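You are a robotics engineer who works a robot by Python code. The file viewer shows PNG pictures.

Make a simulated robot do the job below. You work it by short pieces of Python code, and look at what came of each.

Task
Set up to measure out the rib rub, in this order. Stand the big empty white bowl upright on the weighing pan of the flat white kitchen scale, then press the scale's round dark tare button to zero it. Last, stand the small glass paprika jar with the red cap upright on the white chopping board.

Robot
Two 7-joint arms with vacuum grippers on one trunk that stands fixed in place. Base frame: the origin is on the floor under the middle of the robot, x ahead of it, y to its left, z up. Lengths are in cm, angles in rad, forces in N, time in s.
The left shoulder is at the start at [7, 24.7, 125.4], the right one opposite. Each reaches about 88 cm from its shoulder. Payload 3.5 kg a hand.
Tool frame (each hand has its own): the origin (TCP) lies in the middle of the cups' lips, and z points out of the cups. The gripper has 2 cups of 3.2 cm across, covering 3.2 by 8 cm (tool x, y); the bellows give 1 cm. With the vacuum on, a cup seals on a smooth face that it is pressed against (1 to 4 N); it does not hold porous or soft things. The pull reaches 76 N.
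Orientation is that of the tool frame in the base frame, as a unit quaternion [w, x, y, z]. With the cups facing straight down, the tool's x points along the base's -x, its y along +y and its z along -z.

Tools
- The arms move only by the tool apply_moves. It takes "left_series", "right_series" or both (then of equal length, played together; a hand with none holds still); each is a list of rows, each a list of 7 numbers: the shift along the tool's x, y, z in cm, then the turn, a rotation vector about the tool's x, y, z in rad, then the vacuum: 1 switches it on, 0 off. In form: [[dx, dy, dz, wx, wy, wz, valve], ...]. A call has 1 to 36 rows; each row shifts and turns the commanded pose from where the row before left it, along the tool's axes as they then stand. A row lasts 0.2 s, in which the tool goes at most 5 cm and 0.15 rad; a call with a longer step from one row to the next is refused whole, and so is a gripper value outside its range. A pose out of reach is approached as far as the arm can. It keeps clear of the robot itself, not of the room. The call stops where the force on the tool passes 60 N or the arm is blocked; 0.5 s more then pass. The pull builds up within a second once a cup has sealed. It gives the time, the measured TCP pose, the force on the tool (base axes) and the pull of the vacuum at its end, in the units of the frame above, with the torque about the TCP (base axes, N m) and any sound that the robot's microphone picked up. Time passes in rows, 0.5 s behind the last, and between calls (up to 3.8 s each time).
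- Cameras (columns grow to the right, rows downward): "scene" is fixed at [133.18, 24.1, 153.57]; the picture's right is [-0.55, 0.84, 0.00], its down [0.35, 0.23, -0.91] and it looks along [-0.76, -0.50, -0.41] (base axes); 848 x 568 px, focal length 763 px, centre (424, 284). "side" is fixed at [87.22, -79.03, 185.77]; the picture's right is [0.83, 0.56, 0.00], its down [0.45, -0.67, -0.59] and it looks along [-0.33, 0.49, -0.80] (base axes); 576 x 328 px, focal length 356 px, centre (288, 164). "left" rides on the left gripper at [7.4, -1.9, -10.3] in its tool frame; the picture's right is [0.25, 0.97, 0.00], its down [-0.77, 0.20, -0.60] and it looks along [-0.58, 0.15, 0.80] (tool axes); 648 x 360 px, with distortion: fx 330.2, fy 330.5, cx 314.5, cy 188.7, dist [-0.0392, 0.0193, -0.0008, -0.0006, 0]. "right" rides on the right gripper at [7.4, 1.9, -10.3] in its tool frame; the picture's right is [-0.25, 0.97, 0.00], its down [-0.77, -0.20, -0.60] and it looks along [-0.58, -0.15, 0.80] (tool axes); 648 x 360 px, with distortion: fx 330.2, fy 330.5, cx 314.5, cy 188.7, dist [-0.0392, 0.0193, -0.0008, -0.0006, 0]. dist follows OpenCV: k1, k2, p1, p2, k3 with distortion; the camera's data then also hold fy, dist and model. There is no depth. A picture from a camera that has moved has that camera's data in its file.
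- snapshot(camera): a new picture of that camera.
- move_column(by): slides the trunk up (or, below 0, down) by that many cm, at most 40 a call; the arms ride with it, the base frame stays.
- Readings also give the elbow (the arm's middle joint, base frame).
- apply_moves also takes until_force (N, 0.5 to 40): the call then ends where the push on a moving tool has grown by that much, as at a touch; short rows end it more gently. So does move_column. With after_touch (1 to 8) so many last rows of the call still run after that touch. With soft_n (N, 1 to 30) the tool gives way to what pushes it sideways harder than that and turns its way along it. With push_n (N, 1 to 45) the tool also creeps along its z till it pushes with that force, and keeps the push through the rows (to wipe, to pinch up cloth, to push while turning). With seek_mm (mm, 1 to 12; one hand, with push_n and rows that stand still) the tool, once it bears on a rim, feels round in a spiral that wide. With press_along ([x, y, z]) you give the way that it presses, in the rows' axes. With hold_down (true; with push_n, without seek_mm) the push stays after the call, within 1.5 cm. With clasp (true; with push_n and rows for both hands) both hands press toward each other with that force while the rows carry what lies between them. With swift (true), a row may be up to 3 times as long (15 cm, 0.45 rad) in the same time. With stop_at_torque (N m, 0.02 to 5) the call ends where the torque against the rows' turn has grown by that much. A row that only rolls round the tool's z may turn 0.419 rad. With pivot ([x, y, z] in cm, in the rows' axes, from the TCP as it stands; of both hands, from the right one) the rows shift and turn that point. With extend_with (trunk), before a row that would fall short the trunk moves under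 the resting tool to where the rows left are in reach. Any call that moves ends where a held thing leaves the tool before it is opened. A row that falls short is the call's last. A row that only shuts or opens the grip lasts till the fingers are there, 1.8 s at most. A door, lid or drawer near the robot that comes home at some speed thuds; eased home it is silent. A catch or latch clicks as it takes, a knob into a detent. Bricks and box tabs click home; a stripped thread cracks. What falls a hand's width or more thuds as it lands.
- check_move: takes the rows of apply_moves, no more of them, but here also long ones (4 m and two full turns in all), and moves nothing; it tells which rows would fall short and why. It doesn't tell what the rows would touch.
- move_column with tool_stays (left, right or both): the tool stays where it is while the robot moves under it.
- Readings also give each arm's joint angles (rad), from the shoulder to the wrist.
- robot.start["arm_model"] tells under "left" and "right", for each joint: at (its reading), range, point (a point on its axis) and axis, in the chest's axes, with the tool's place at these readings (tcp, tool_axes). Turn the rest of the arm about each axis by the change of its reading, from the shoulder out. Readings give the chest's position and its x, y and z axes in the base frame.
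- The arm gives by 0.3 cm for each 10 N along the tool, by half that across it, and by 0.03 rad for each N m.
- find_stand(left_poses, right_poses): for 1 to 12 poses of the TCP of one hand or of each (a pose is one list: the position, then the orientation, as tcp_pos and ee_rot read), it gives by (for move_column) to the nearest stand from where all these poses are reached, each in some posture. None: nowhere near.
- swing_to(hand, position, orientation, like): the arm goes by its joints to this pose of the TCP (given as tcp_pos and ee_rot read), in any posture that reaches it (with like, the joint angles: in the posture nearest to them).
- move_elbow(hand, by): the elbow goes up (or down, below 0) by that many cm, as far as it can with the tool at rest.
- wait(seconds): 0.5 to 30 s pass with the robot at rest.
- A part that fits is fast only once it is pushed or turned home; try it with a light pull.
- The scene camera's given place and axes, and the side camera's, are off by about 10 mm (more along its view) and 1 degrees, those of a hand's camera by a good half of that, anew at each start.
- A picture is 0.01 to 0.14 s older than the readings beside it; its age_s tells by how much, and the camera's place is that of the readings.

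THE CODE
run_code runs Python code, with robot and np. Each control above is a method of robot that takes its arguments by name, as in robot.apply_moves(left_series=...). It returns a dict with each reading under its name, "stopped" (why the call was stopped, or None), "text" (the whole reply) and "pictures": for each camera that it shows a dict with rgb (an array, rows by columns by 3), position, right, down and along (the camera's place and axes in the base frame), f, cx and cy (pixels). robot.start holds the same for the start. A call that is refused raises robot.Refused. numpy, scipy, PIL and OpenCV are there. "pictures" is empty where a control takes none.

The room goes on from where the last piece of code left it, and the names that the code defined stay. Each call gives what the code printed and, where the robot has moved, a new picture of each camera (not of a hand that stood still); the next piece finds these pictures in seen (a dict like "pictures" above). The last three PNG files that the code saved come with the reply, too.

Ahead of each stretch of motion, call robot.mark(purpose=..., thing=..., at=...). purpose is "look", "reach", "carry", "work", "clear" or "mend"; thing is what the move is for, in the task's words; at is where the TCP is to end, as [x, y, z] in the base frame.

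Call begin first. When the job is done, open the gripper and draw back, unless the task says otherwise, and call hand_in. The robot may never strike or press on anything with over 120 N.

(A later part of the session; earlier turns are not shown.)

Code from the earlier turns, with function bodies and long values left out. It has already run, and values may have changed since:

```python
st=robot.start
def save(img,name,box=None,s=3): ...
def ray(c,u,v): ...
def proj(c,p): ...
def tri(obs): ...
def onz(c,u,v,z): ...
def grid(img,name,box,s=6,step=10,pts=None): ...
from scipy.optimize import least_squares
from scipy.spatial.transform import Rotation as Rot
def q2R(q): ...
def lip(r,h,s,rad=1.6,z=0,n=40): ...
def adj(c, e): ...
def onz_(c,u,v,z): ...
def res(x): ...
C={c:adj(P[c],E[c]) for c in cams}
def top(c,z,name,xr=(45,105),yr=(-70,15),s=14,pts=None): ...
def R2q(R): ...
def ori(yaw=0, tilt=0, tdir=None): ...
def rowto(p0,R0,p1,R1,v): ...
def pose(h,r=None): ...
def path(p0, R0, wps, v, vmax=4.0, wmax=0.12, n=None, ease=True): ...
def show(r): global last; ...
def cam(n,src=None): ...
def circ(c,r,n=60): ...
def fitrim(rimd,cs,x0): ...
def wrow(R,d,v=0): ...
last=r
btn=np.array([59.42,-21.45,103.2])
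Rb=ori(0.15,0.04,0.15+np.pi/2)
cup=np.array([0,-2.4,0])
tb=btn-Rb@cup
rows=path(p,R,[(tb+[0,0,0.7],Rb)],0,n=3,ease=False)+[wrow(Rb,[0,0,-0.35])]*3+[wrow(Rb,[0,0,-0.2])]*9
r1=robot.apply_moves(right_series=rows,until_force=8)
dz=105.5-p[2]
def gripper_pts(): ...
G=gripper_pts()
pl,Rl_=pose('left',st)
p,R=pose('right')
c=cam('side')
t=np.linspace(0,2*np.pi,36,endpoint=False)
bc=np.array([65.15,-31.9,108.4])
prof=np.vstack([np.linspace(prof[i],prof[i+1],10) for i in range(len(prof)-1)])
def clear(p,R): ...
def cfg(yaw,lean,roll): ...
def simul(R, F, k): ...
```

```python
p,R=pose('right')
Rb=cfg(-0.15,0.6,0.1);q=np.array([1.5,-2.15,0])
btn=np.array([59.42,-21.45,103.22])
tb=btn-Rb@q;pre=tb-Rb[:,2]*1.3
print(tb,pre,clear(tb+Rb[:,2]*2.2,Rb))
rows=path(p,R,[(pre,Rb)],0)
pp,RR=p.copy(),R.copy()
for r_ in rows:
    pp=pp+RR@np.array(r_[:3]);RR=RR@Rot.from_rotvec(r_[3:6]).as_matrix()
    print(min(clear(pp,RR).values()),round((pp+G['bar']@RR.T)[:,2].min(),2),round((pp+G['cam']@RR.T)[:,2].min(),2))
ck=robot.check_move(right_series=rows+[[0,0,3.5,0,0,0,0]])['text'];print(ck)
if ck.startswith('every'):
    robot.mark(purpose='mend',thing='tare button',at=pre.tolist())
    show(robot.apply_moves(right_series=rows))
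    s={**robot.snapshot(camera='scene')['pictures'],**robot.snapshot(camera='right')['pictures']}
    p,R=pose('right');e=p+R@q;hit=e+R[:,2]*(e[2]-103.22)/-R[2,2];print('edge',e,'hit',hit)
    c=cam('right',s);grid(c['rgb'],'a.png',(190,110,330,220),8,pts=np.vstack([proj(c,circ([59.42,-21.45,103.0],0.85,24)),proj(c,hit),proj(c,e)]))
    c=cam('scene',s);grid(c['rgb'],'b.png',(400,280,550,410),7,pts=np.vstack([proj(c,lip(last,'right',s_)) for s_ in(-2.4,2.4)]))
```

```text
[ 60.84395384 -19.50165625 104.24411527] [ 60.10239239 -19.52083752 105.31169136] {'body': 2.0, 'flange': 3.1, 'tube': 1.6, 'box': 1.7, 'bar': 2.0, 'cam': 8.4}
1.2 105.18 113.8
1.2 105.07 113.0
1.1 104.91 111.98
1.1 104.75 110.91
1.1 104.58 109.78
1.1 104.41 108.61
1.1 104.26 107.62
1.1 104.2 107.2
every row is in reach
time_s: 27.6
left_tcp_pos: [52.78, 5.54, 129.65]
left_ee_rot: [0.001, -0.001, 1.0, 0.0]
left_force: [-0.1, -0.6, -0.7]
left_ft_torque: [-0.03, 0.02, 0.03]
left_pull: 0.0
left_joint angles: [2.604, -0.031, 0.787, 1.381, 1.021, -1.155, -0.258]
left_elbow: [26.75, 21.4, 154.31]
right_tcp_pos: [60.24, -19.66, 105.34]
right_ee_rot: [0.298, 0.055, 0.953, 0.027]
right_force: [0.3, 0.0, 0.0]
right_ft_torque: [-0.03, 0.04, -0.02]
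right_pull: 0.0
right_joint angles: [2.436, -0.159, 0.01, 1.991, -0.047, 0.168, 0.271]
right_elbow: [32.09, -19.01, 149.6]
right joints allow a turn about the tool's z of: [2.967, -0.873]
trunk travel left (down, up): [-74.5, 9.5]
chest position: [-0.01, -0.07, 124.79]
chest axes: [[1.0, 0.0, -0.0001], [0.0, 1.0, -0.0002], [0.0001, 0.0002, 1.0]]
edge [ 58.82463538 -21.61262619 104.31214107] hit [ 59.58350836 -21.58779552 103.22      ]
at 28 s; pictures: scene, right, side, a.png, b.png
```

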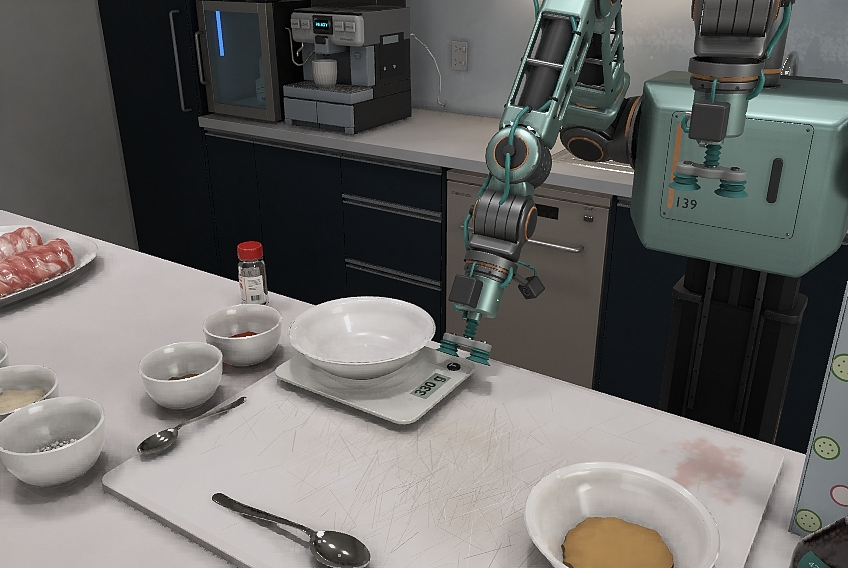

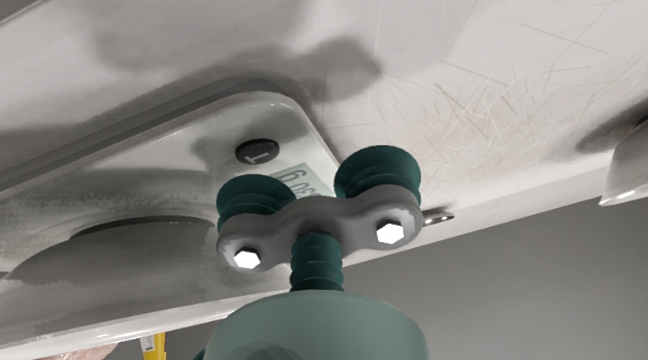

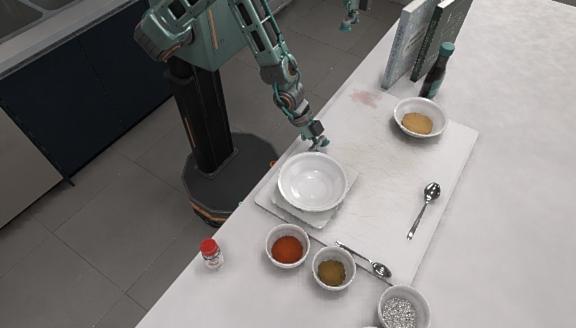

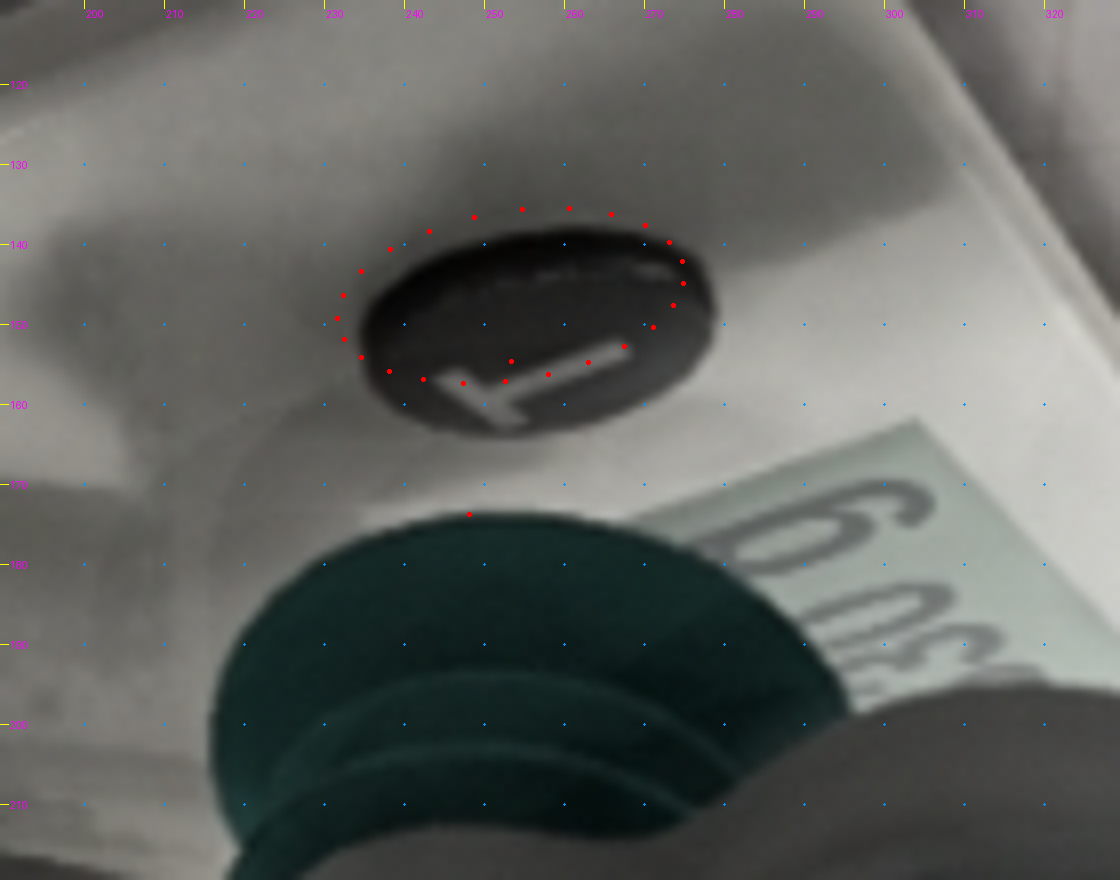

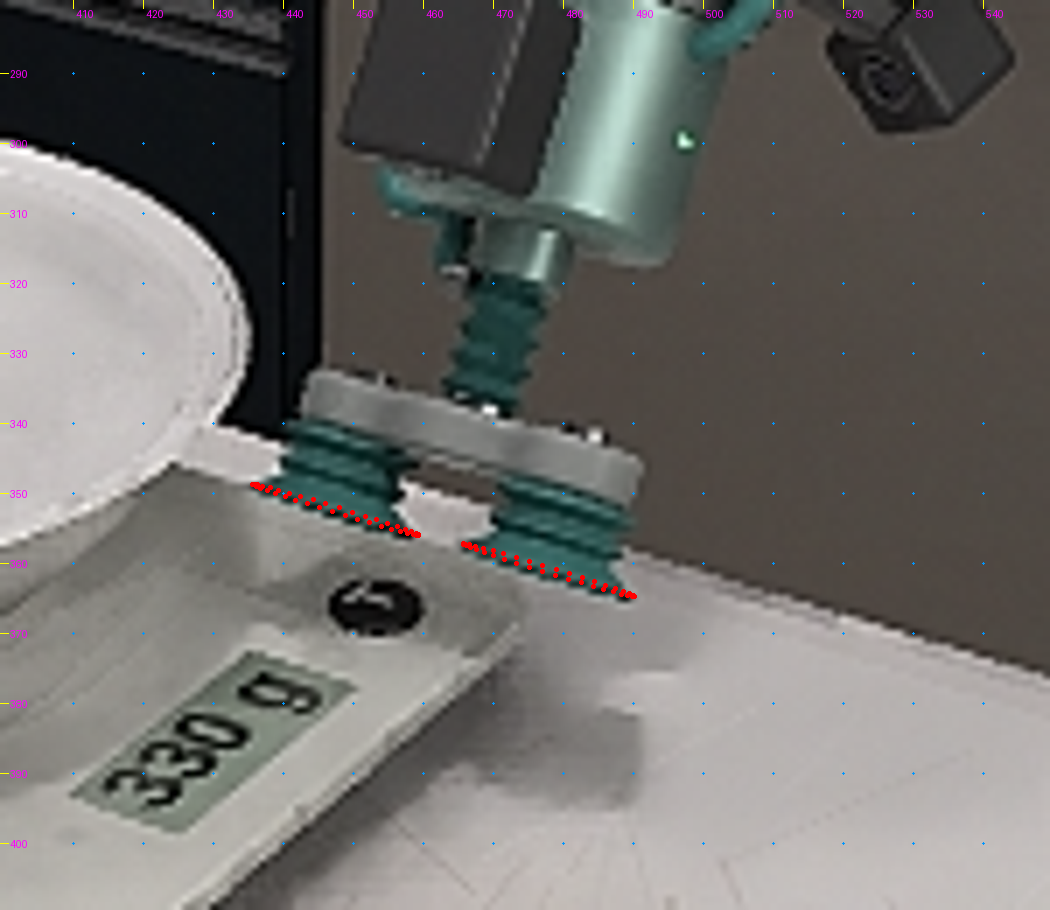

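```python
p,R=pose('right')
corr=R.T@np.array([-0.06,0.17,0])
rows=[[float(corr[0]/2),float(corr[1]/2),0.5,0,0,0,0]]*2+[[0,0,0.35,0,0,0,0]]*3+[[0,0,0.2,0,0,0,0]]*9
robot.mark(purpose='mend',thing='tare button',at=(tb+Rb[:,2]*1.5).tolist())
r1=robot.apply_moves(right_series=rows,until_force=9);show(r1)
s1={**robot.snapshot(camera='right')['pictures'],**robot.snapshot(camera='scene')['pictures']}
p1,R1=pose('right');d=float((p1-p)@R[:,2]);print('went',d)
robot.mark(purpose='clear',thing='tare button',at=p.tolist())
show(robot.apply_moves(right_series=[[0,0,-d*k,0,0,0,0] for k in(0.3,0.4,0.3)]))
c=cam('right',s1);grid(c['rgb'],'a.png',(190,110,440,290),5)
c=cam('scene',s1);grid(c['rgb'],'b.png',(400,280,550,410),7,pts=np.vstack([proj(c,lip(r1,'right',s_)) for s_ in(-2.4,2.4)]))
```

```text
time_s: 31.0
left_tcp_pos: [52.71, 5.53, 129.65]
left_ee_rot: [0.001, -0.001, 1.0, 0.0]
left_force: [-0.4, -1.0, 0.1]
left_ft_torque: [0.02, 0.03, -0.01]
left_pull: 0.2
left_joint angles: [2.604, -0.031, 0.787, 1.381, 1.021, -1.155, -0.257]
left_elbow: [26.75, 21.4, 154.31]
right_tcp_pos: [62.18, -19.53, 102.8]
right_ee_rot: [0.295, 0.055, 0.954, 0.019]
right_force: [0.2, -1.9, 7.1]
right_ft_torque: [-0.12, 0.22, 0.01]
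right_pull: 0.0
right_joint angles: [2.344, -0.168, 0.005, 1.901, -0.028, 0.161, 0.279]
right_elbow: [34.29, -18.61, 147.22]
right joints allow a turn about the tool's z of: [3.142, -0.873]
trunk travel left (down, up): [-74.4, 9.6]
chest position: [-0.02, 0.06, 124.86]
chest axes: [[1.0, 0.0001, 0.0005], [-0.0001, 1.0, 0.0001], [-0.0005, -0.0001, 1.0]]
heard: click
stopped in row 14 (right hand): the force on the tool changed by as much as was asked; the commanded pose now lies on the row's line, as far along as the tool got
went 3.1947573411193666
time_s: 32.1
left_tcp_pos: [52.78, 5.52, 129.63]
left_ee_rot: [0.001, -0.001, 1.0, 0.0]
left_force: [-0.5, 0.3, 0.1]
left_ft_torque: [0.01, -0.01, 0.01]
left_pull: 0.0
left_joint angles: [2.604, -0.031, 0.787, 1.381, 1.019, -1.155, -0.258]
left_elbow: [26.75, 21.4, 154.31]
right_tcp_pos: [60.37, -19.39, 105.21]
right_ee_rot: [0.297, 0.057, 0.953, 0.025]
right_force: [-0.2, 1.1, 0.3]
right_ft_torque: [-0.03, 0.02, -0.03]
right_pull: 0.1
right_joint angles: [2.435, -0.162, 0.016, 1.986, -0.04, 0.161, 0.278]
right_elbow: [32.33, -18.73, 149.64]
right joints allow a turn about the tool's z of: [2.967, -0.873]
trunk travel left (down, up): [-74.4, 9.6]
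chest position: [-0.04, -0.05, 124.84]
chest axes: [[1.0, 0.0001, -0.0001], [-0.0001, 1.0, 0.0001], [0.0001, -0.0001, 1.0]]
at 32 s; pictures: scene, side, a.png, b.png
```

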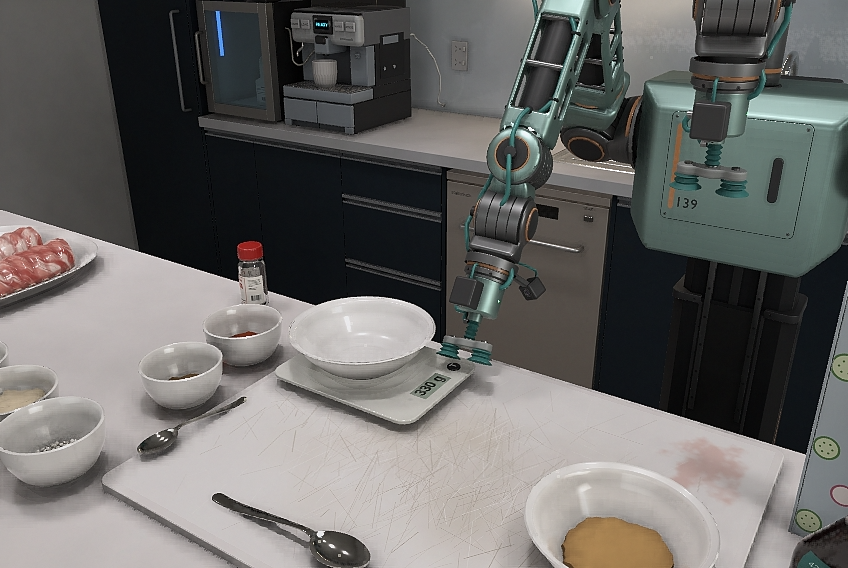

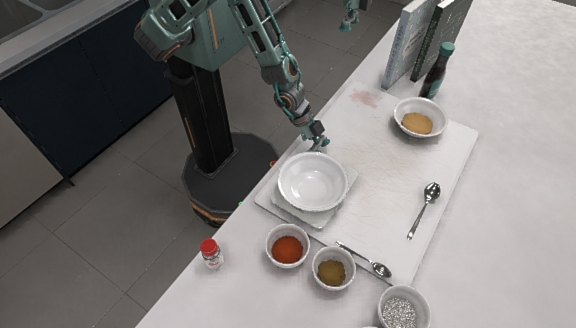

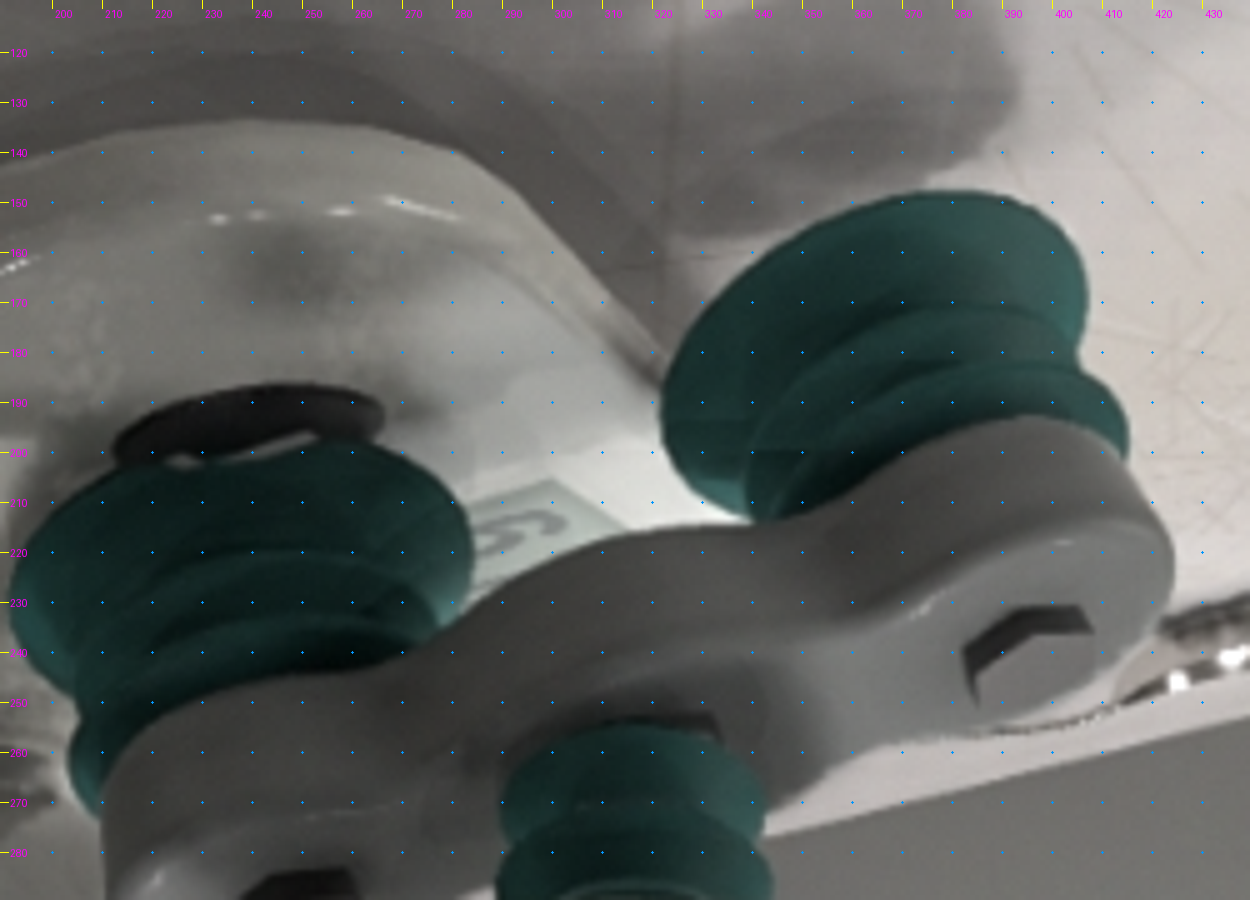

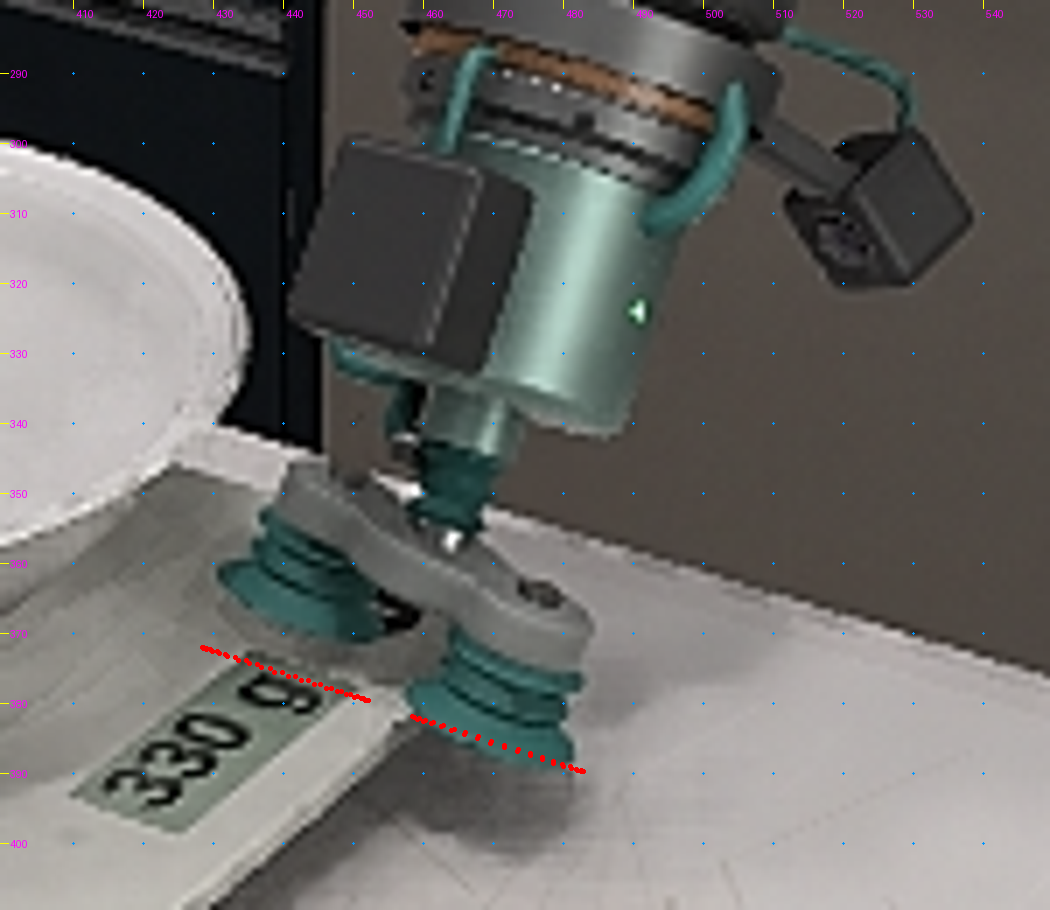

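```python
s=robot.snapshot(camera='scene')['pictures'];save(s['scene']['rgb'],'a.png',(390,330,510,420),6)
r=robot.wait(seconds=1.5);last=r;print(r['text'][-200:])
s=robot.snapshot(camera='scene')['pictures'];save(s['scene']['rgb'],'b.png',(390,330,510,420),6)
s=robot.snapshot(camera='right')['pictures'];save(s['right']['rgb'],'c.png',(190,110,360,220),6)
```

```text
61, 0.278]
right_elbow: [32.33, -18.73, 149.64]
trunk travel left (down, up): [-74.4, 9.6]
chest position: [-0.04, -0.03, 124.84]
chest axes: [[1.0, 0.0, -0.0001], [0.0, 1.0, 0.0], [0.0001, 0.0, 1.0]]
at 34 s; pictures: scene, side, a.png, b.png, c.png
```

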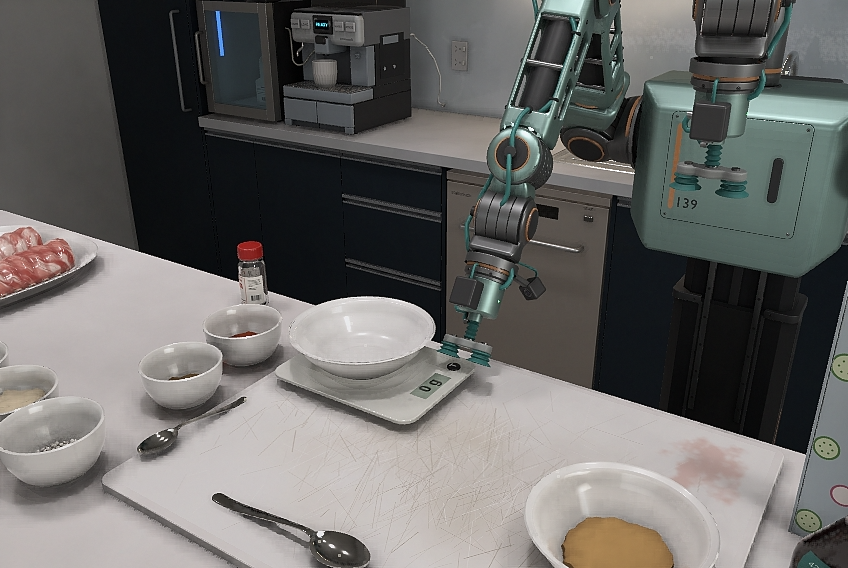

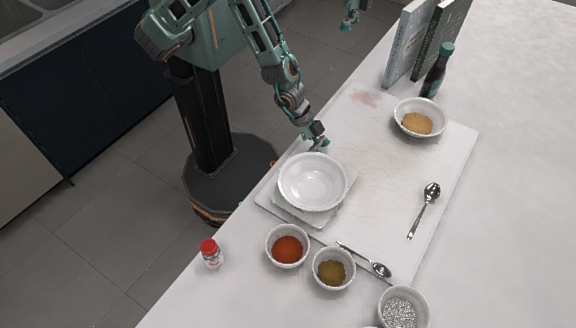

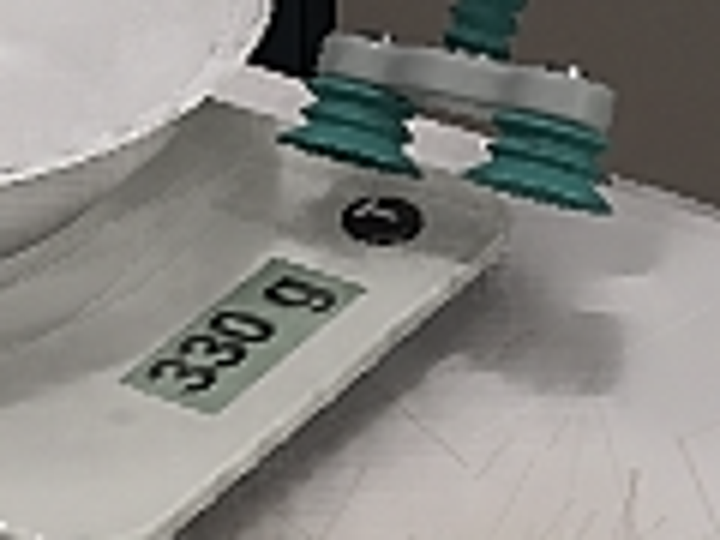

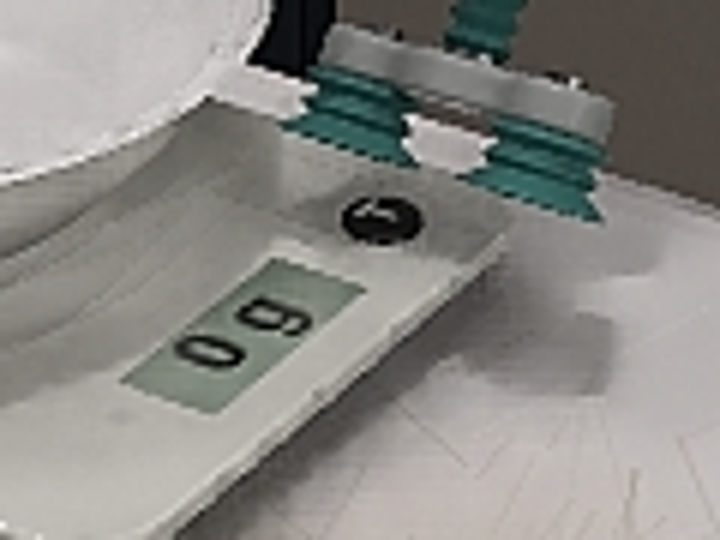

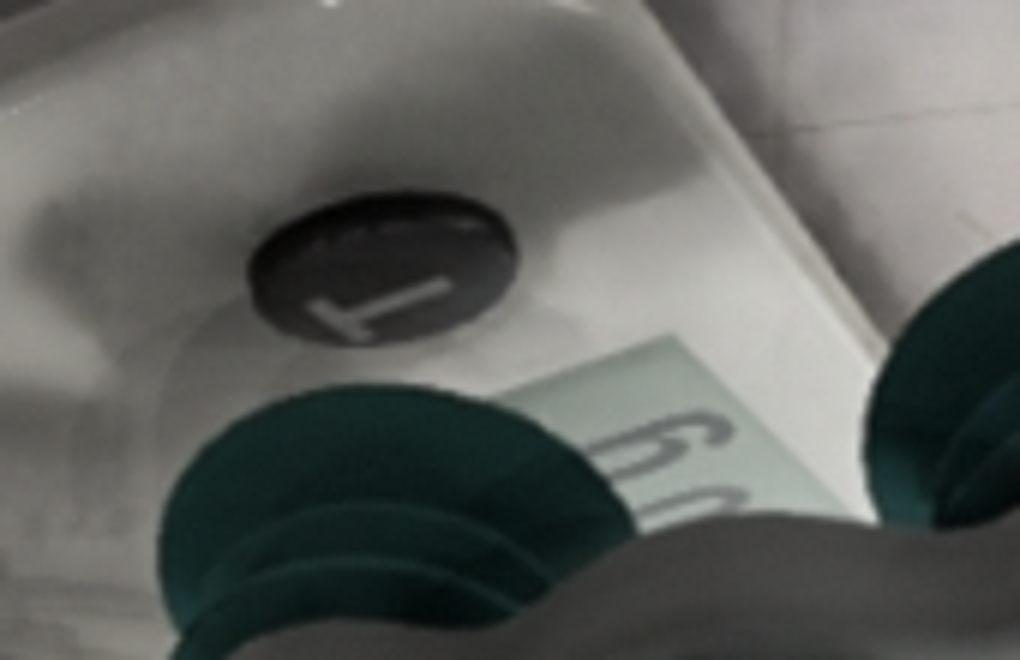

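```python
p,R=pose('right')
cap=np.array([55.29,-61.82,110.15])
Rj=cfg(-0.2,0,0.08);tj=cap-Rj@cup;print(tj)
wps=[(p+[-2.5,0.3,5.5],cfg(-0.16,0.45,0.08)),([55.5,-29,115.5],cfg(-0.18,0.2,0.08)),([55.3,-51,116.3],Rj),(tj+[0,0.7,4.3],Rj),(tj+[0,0,2.0],Rj)]
rows=path(p,R,wps,0,vmax=3.8)
def trace(p,R,rows):
    pp,RR=p.copy(),R.copy();o=[]
    for r_ in rows:
        pp=pp+RR@np.array(r_[:3]);RR=RR@Rot.from_rotvec(r_[3:6]).as_matrix();o.append((pp,RR))
    return o
cl=[min(clear(*x_).values()) for x_ in trace(p,R,rows)];print(cl)
ck=robot.check_move(right_series=rows)['text'];print(len(rows),ck)
if ck.startswith('every') and min(cl)>=1.0:
    robot.mark(purpose='reach',thing='paprika jar',at=tj.tolist())
    show(robot.apply_moves(right_series=rows))
```

```text
[ 55.76528143 -59.47536311 110.34179527]
[1.2, 1.1, 2.0, 3.7, 5.0, 6.2, 6.8, 7.2, 7.6, 8.0, 8.4, 9.4, 11.2, 13.5, 15.6, 16.4, 16.4, 16.3]
18 every row is in reach
time_s: 37.7
left_tcp_pos: [52.76, 5.54, 129.63]
left_ee_rot: [0.001, -0.001, 1.0, 0.0]
left_force: [0.1, 0.8, 0.7]
left_ft_torque: [-0.01, -0.03, -0.03]
left_pull: 0.1
left_joint angles: [2.604, -0.031, 0.787, 1.381, 1.019, -1.155, -0.258]
left_elbow: [27.18, 21.69, 154.01]
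right_tcp_pos: [55.64, -59.49, 111.89]
right_ee_rot: [0.006, 0.099, 0.994, 0.042]
right_force: [-0.1, 0.5, 0.2]
right_ft_torque: [-0.02, 0.03, 0.02]
right_pull: 0.1
right_joint angles: [2.356, 0.501, -0.478, 1.18, -0.215, -1.086, -0.291]
right_elbow: [30.49, -43.31, 144.48]
right joints allow a turn about the tool's z of: [4.538, -3.665]
trunk travel left (down, up): [-74.4, 9.6]
chest position: [-0.06, -0.04, 124.85]
chest axes: [[1.0, 0.0, 0.0], [0.0, 1.0, 0.0], [0.0, 0.0, 1.0]]
at 38 s; pictures: scene, right, side
```

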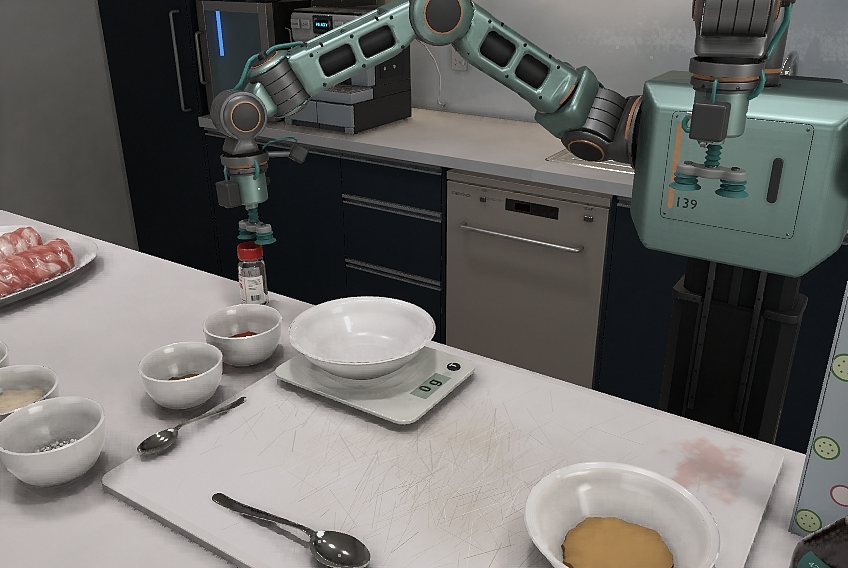

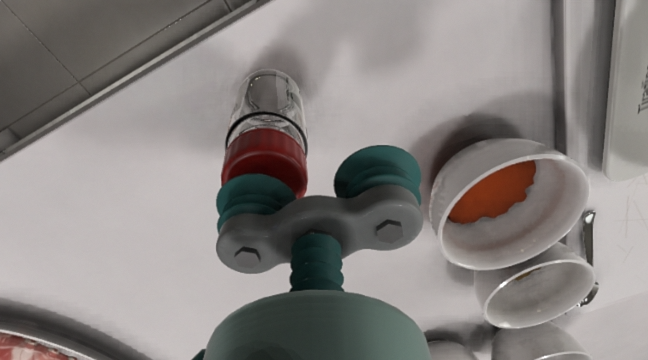

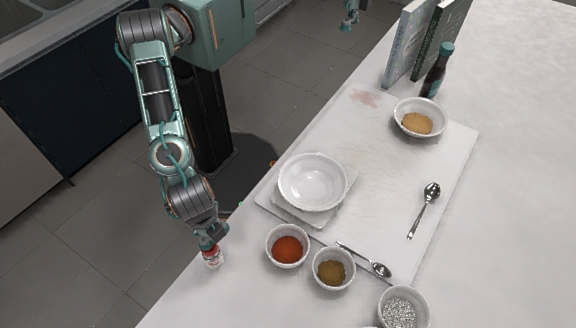

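```python
p,R=pose('right');print('cup',p+R@cup)
c=cam('right');grid(c['rgb'],'a.png',(200,60,340,230),6,pts=np.vstack([proj(c,circ(cap,1.9,40))]))
c2=cam('scene');grid(c2['rgb'],'b.png',(220,205,290,285),13,pts=np.vstack([proj(c2,lip(last,'right',-2.4)),proj(c2,circ(cap,1.9,30))]))
```

```text
cup [ 55.16868971 -61.83446784 111.6866846 ]
at 38 s; pictures: a.png, b.png
```

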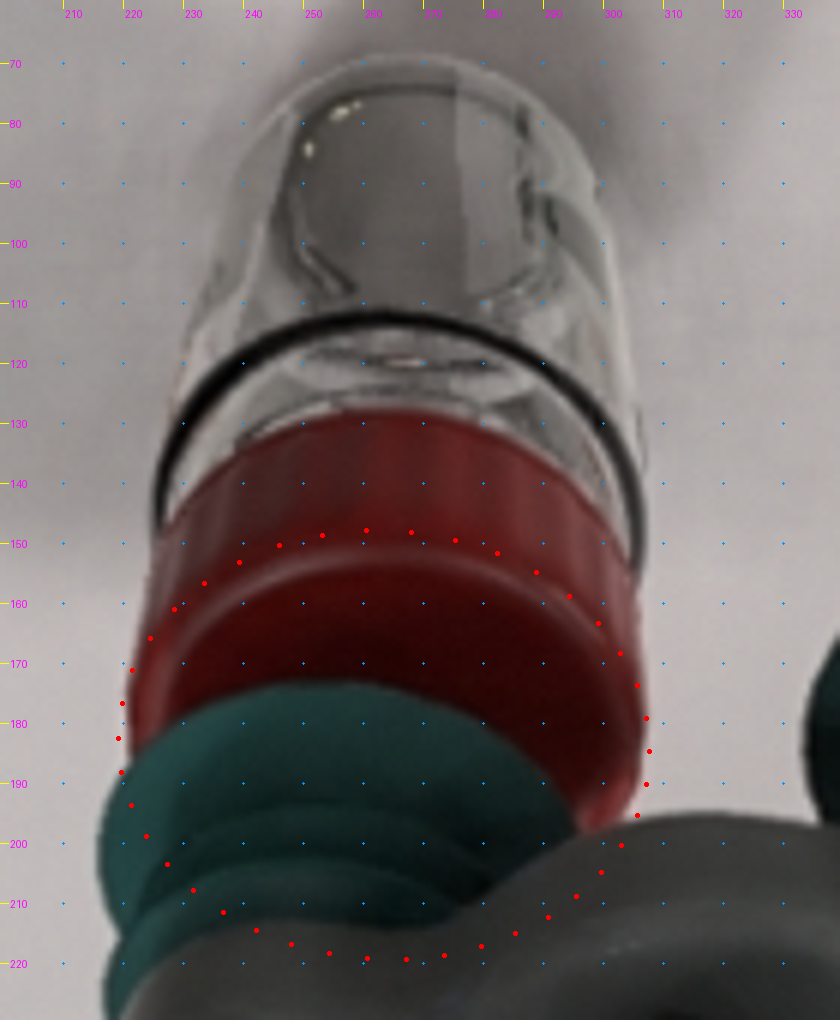

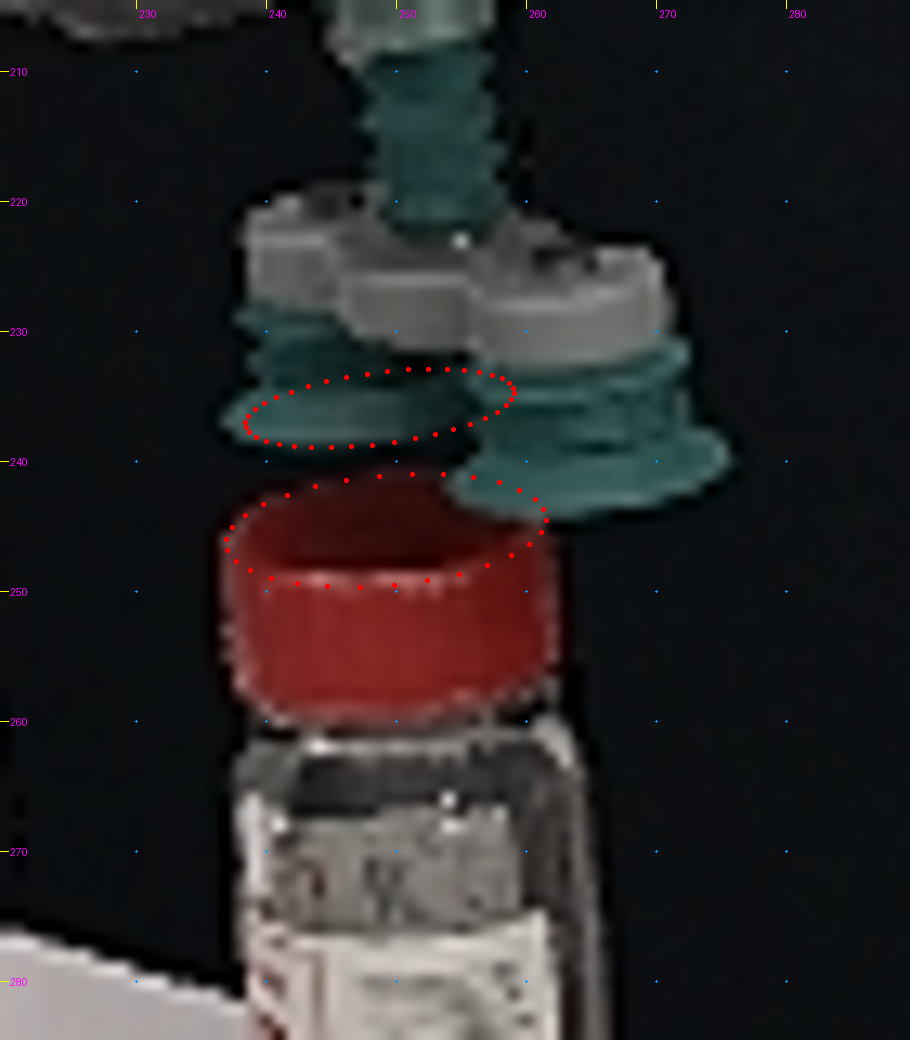

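```python
hl=[(226,178),(232,164.5),(245,155.7),(263,152),(280,155),(295,164),(303,177),(304,188)]
def f(x):
    r=[np.linalg.norm(onz_(c,u,v,x[2])[:2]-x[:2])-x[3] for u,v in hl]
    r=np.array(r)/0.03
    return np.r_[r,(proj(C['right'],x[:3])[0]-(178.4,201.2))/1.0,(x[2]-110.15)/0.15,(x[3]-1.72)/0.08]
sx=least_squares(f,np.r_[cap,1.7]).x;print(sx.round(2))
dxy=sx[:2]-(p+R@cup)[:2];print(dxy)
if np.linalg.norm(dxy)<0.35:
    rows=[wrow(R,[dxy[0]/2,dxy[1]/2,-0.45],1)]*2+[wrow(R,[0,0,-0.22],1)]*8
    robot.mark(purpose='reach',thing='paprika jar',at=tj.tolist())
    show(robot.apply_moves(right_series=rows,until_force=3))
```

```text
[ 55.29 -61.77 110.15   1.7 ]
[0.12262956 0.06202917]
time_s: 39.3
left_tcp_pos: [52.79, 5.49, 129.62]
left_ee_rot: [0.001, -0.001, 1.0, 0.0]
left_force: [0.2, -0.8, 0.3]
left_ft_torque: [-0.01, -0.03, 0.02]
left_pull: 0.0
left_joint angles: [2.604, -0.031, 0.787, 1.381, 1.019, -1.155, -0.258]
left_elbow: [27.18, 21.69, 154.01]
right_tcp_pos: [55.98, -59.68, 110.67]
right_ee_rot: [0.005, 0.099, 0.995, 0.029]
right_force: [0.5, 0.9, 0.2]
right_ft_torque: [-0.82, 0.07, -0.02]
right_pull: 38.1
right_joint angles: [2.325, 0.489, -0.478, 1.185, -0.208, -1.049, -0.291]
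right_elbow: [31.41, -42.71, 143.84]
right joints allow a turn about the tool's z of: [4.538, -3.665]
trunk travel left (down, up): [-74.4, 9.6]
chest position: [-0.03, -0.09, 124.84]
chest axes: [[1.0, 0.0, -0.0003], [0.0, 1.0, 0.0005], [0.0003, -0.0005, 1.0]]
stopped in row 6 (right hand): the force on the tool changed by as much as was asked; the commanded pose now lies on the row's line, as far along as the tool got
at 39 s; pictures: scene, right, side
```

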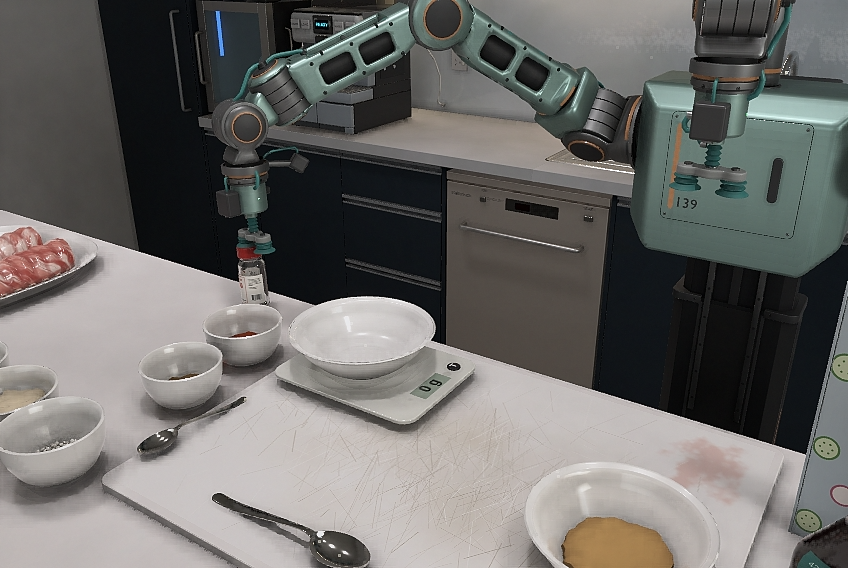

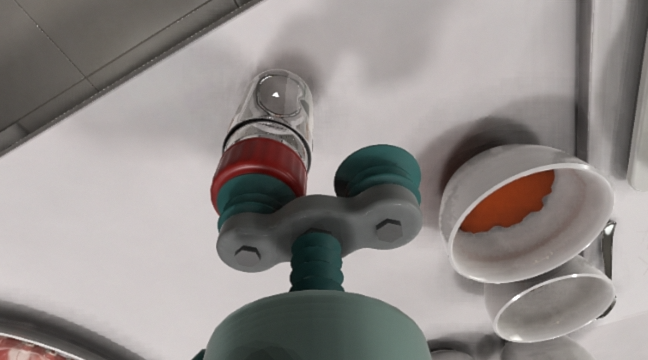

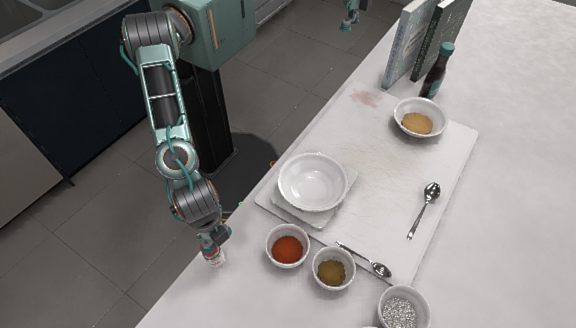

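```python
p,R=pose('right')
Rz=lambda a:Rot.from_rotvec([0,0,a]).as_matrix()
pl_=np.array([63.5,-8.2,111.6])
wps=[(p+[0.1,0.3,4.5],R),([56.5,-52,122],Rz(0.03)@R),([59,-33,123.5],Rz(0.1)@R),([62.3,-15,122],Rz(0.18)@R),(pl_+[0,-0.4,6],Rz(0.2)@R),(pl_+[0,0,2.2],Rz(0.2)@R)]
rows=path(p,R,wps,1,vmax=3.4)
tt=np.linspace(0,2*np.pi,24);jar=np.array([[2.3*np.cos(a),-2.4+2.3*np.sin(a),z] for a in tt for z in np.arange(0,10.6,1.5)])
G['jar']=jar
cl=[clear(*x_)['jar'] for x_ in trace(p,R,rows)];print(cl)
ck=robot.check_move(right_series=rows)['text'];print(len(rows),ck)
if ck.startswith('every') and min(cl)>=2.0:
    robot.mark(purpose='carry',thing='paprika jar',at=pl_.tolist())
    show(robot.apply_moves(right_series=rows))
```

```text
[19.7, 19.6, 19.4, 19.0, 17.8, 15.6, 13.1, 10.8, 8.4, 6.2, 4.6, 4.3, 4.3, 4.3, 4.4, 4.2, 3.8, 3.5, 3.8, 5.4, 7.7, 9.4, 9.8, 9.9, 10.0, 9.9]
26 every row is in reach
time_s: 45.0
left_tcp_pos: [52.77, 5.54, 129.63]
left_ee_rot: [0.001, -0.001, 1.0, 0.0]
left_force: [0.0, -0.1, 0.2]
left_ft_torque: [0.02, 0.01, 0.03]
left_pull: 0.1
left_joint angles: [2.604, -0.031, 0.787, 1.381, 1.019, -1.155, -0.257]
left_elbow: [27.18, 21.69, 154.01]
right_tcp_pos: [63.26, -8.09, 115.02]
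right_ee_rot: [0.007, 0.001, 1.0, 0.028]
right_force: [1.1, -0.5, -0.5]
right_ft_torque: [-0.83, -0.07, -0.03]
right_pull: 37.8
right_joint angles: [2.365, -0.168, 0.213, 1.295, -0.038, -1.026, 0.304]
right_elbow: [33.9, -17.92, 147.66]
right joints allow a turn about the tool's z of: [3.665, -1.92]
trunk travel left (down, up): [-74.4, 9.6]
chest position: [-0.05, -0.04, 124.85]
chest axes: [[1.0, 0.0, -0.0001], [0.0, 1.0, 0.0001], [0.0001, -0.0001, 1.0]]
at 45 s; pictures: scene, right, side
```

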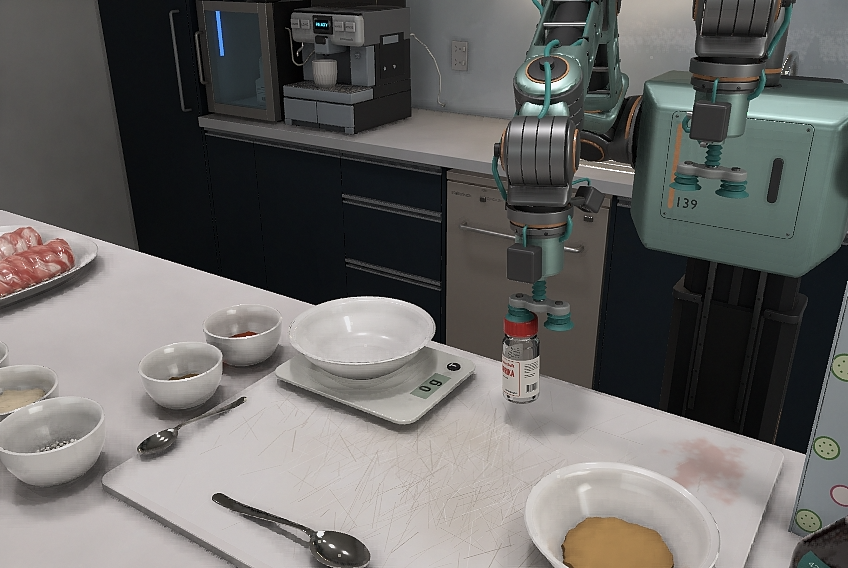

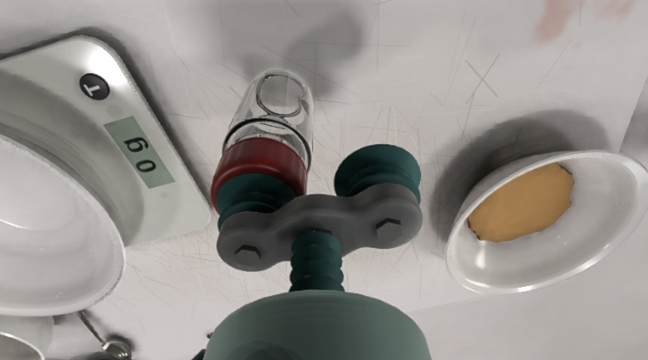

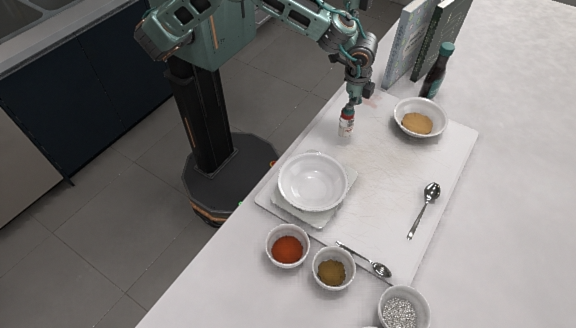

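```python
p,R=pose('right');ct=p+R@cup;print(ct,R[:,2])
def cyl(ct,n,levels):
    n=np.array(n,float);n/=np.linalg.norm(n);a=np.cross(n,[1,0,0]);a/=np.linalg.norm(a);b=np.cross(n,a);t=np.linspace(0,2*np.pi,30,endpoint=False)
    return np.vstack([ct-n*h+r*(np.outer(np.cos(t),a)+np.outer(np.sin(t),b)) for h,r in levels])
lv=[(0.15,1.85),(10.1,2.2)]
c2=cam('scene');grid(c2['rgb'],'a.png',(480,285,585,420),8,pts=proj(c2,cyl(ct,[0,0,1],lv)))
c=cam('right');grid(c['rgb'],'b.png',(200,55,340,230),6,pts=proj(c,cyl(ct,[0,0,1],lv)))
c3=cam('side');grid(c3['rgb'],'c.png',(325,85,375,145),16,pts=proj(c3,cyl(ct,[0,0,1],lv)))
```

```text
[ 63.25614402 -10.48623514 114.88567842] [ 0.01404429  0.05593935 -0.99833539]
at 45 s; pictures: a.png, b.png, c.png
```

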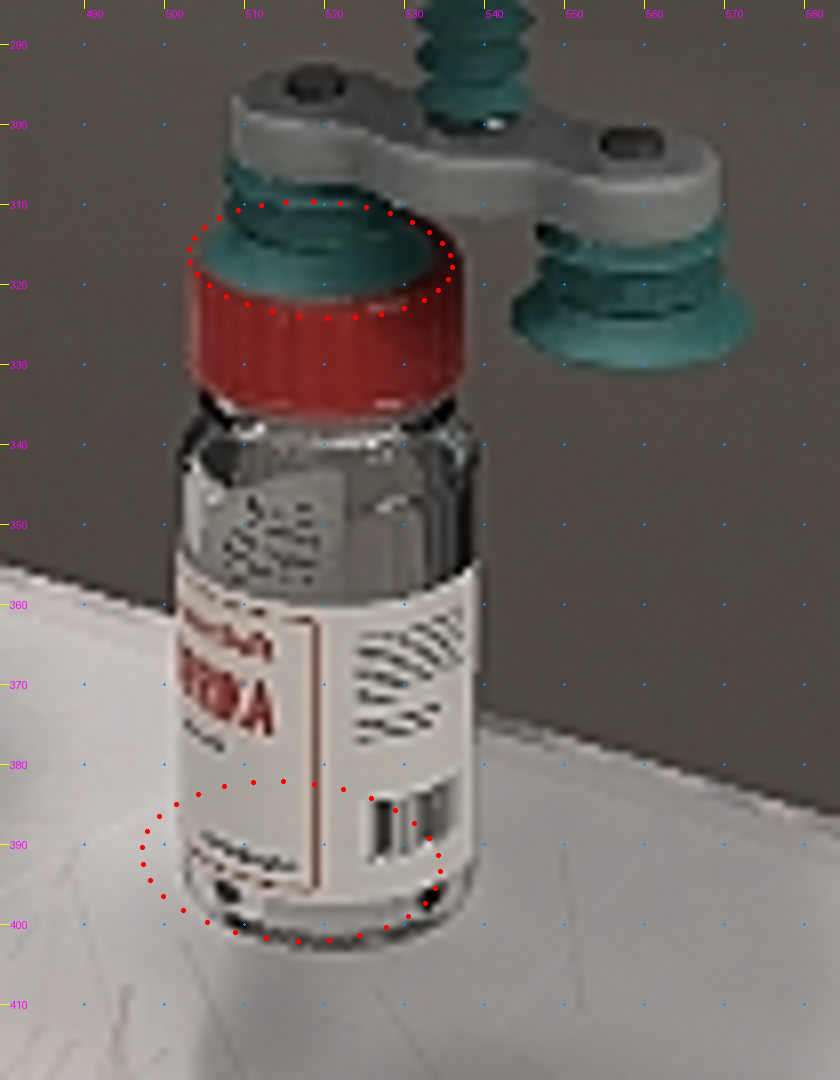

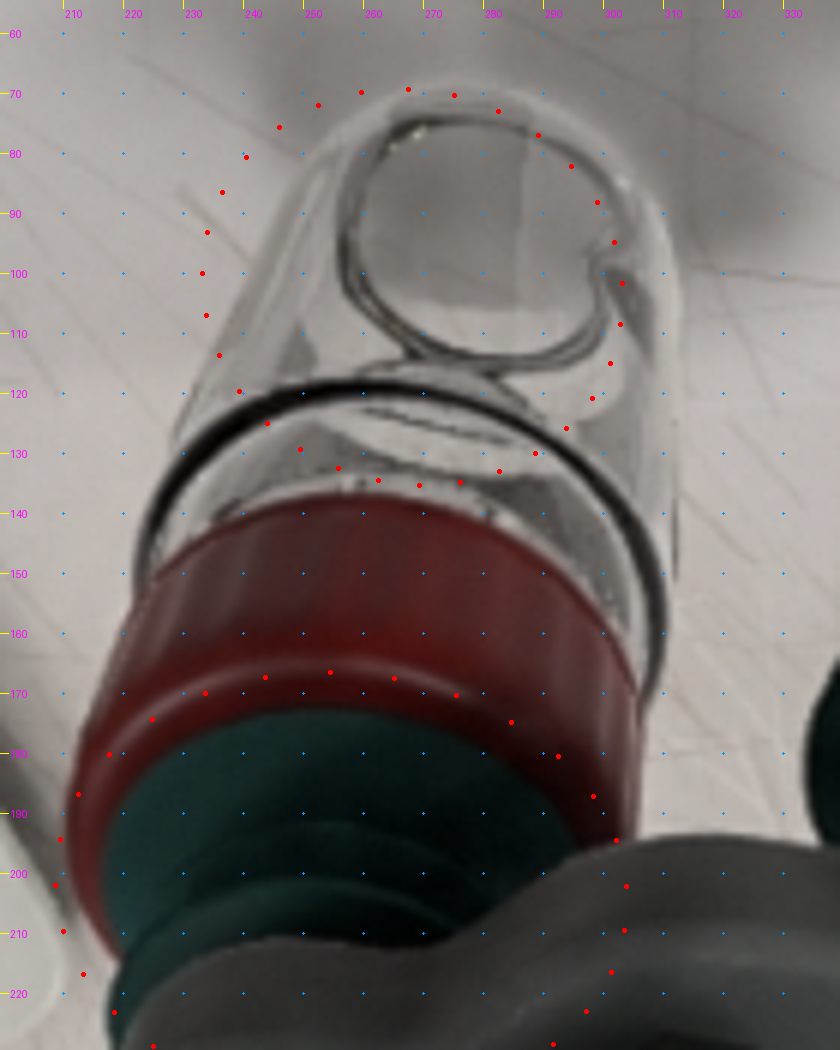

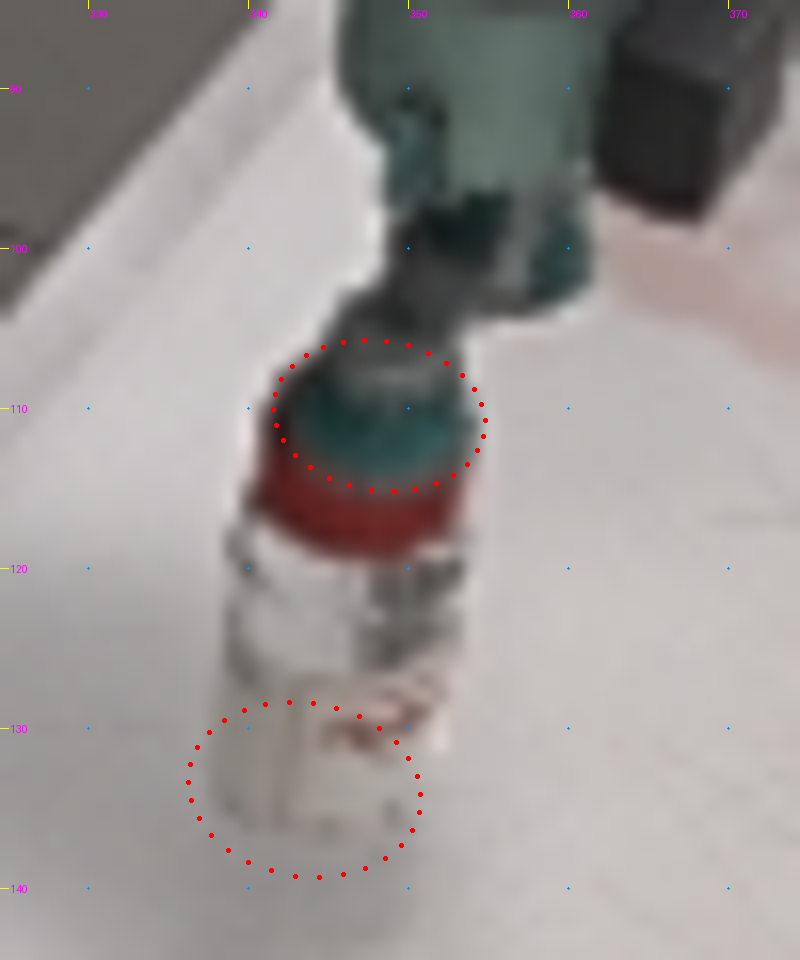

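```python
nb=-np.array([0.008,0.058,-1.0]);nb/=np.linalg.norm(nb)
ax=np.cross(nb,[0,0,1]);Rl=Rot.from_rotvec(ax).as_matrix()@R
a=np.array([63.3,-8.0,112.3])
rows=path(p,R,[(a,Rl)],1,n=5,ease=False)+[wrow(Rl,[0,0,-0.2],1)]*10
robot.mark(purpose='carry',thing='paprika jar',at=[63.3,-8.0,111.3])
show(robot.apply_moves(right_series=rows,until_force=2.5))
```

```text
time_s: 47.9
left_tcp_pos: [52.8, 5.56, 129.61]
left_ee_rot: [0.001, -0.001, 1.0, 0.0]
left_force: [-0.1, 0.2, 0.5]
left_ft_torque: [-0.02, 0.04, 0.01]
left_pull: 0.1
left_joint angles: [2.604, -0.031, 0.787, 1.381, 1.019, -1.155, -0.258]
left_elbow: [27.18, 21.69, 154.01]
right_tcp_pos: [63.44, -7.98, 111.48]
right_ee_rot: [0.002, 0.002, 1.0, -0.007]
right_force: [2.0, 0.3, -0.2]
right_ft_torque: [-0.88, -0.06, -0.01]
right_pull: 38.1
right_joint angles: [2.309, -0.23, 0.178, 1.281, -0.009, -1.004, 0.3]
right_elbow: [34.72, -16.01, 145.99]
right joints allow a turn about the tool's z of: [3.665, -1.396]
trunk travel left (down, up): [-74.4, 9.6]
chest position: [-0.03, -0.02, 124.84]
chest axes: [[1.0, 0.0, -0.0003], [0.0, 1.0, -0.0001], [0.0003, 0.0001, 1.0]]
stopped in row 12 (right hand): the force on the tool changed by as much as was asked; the commanded pose now lies on the row's line, as far along as the tool got
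at 48 s; pictures: scene, right, side
```

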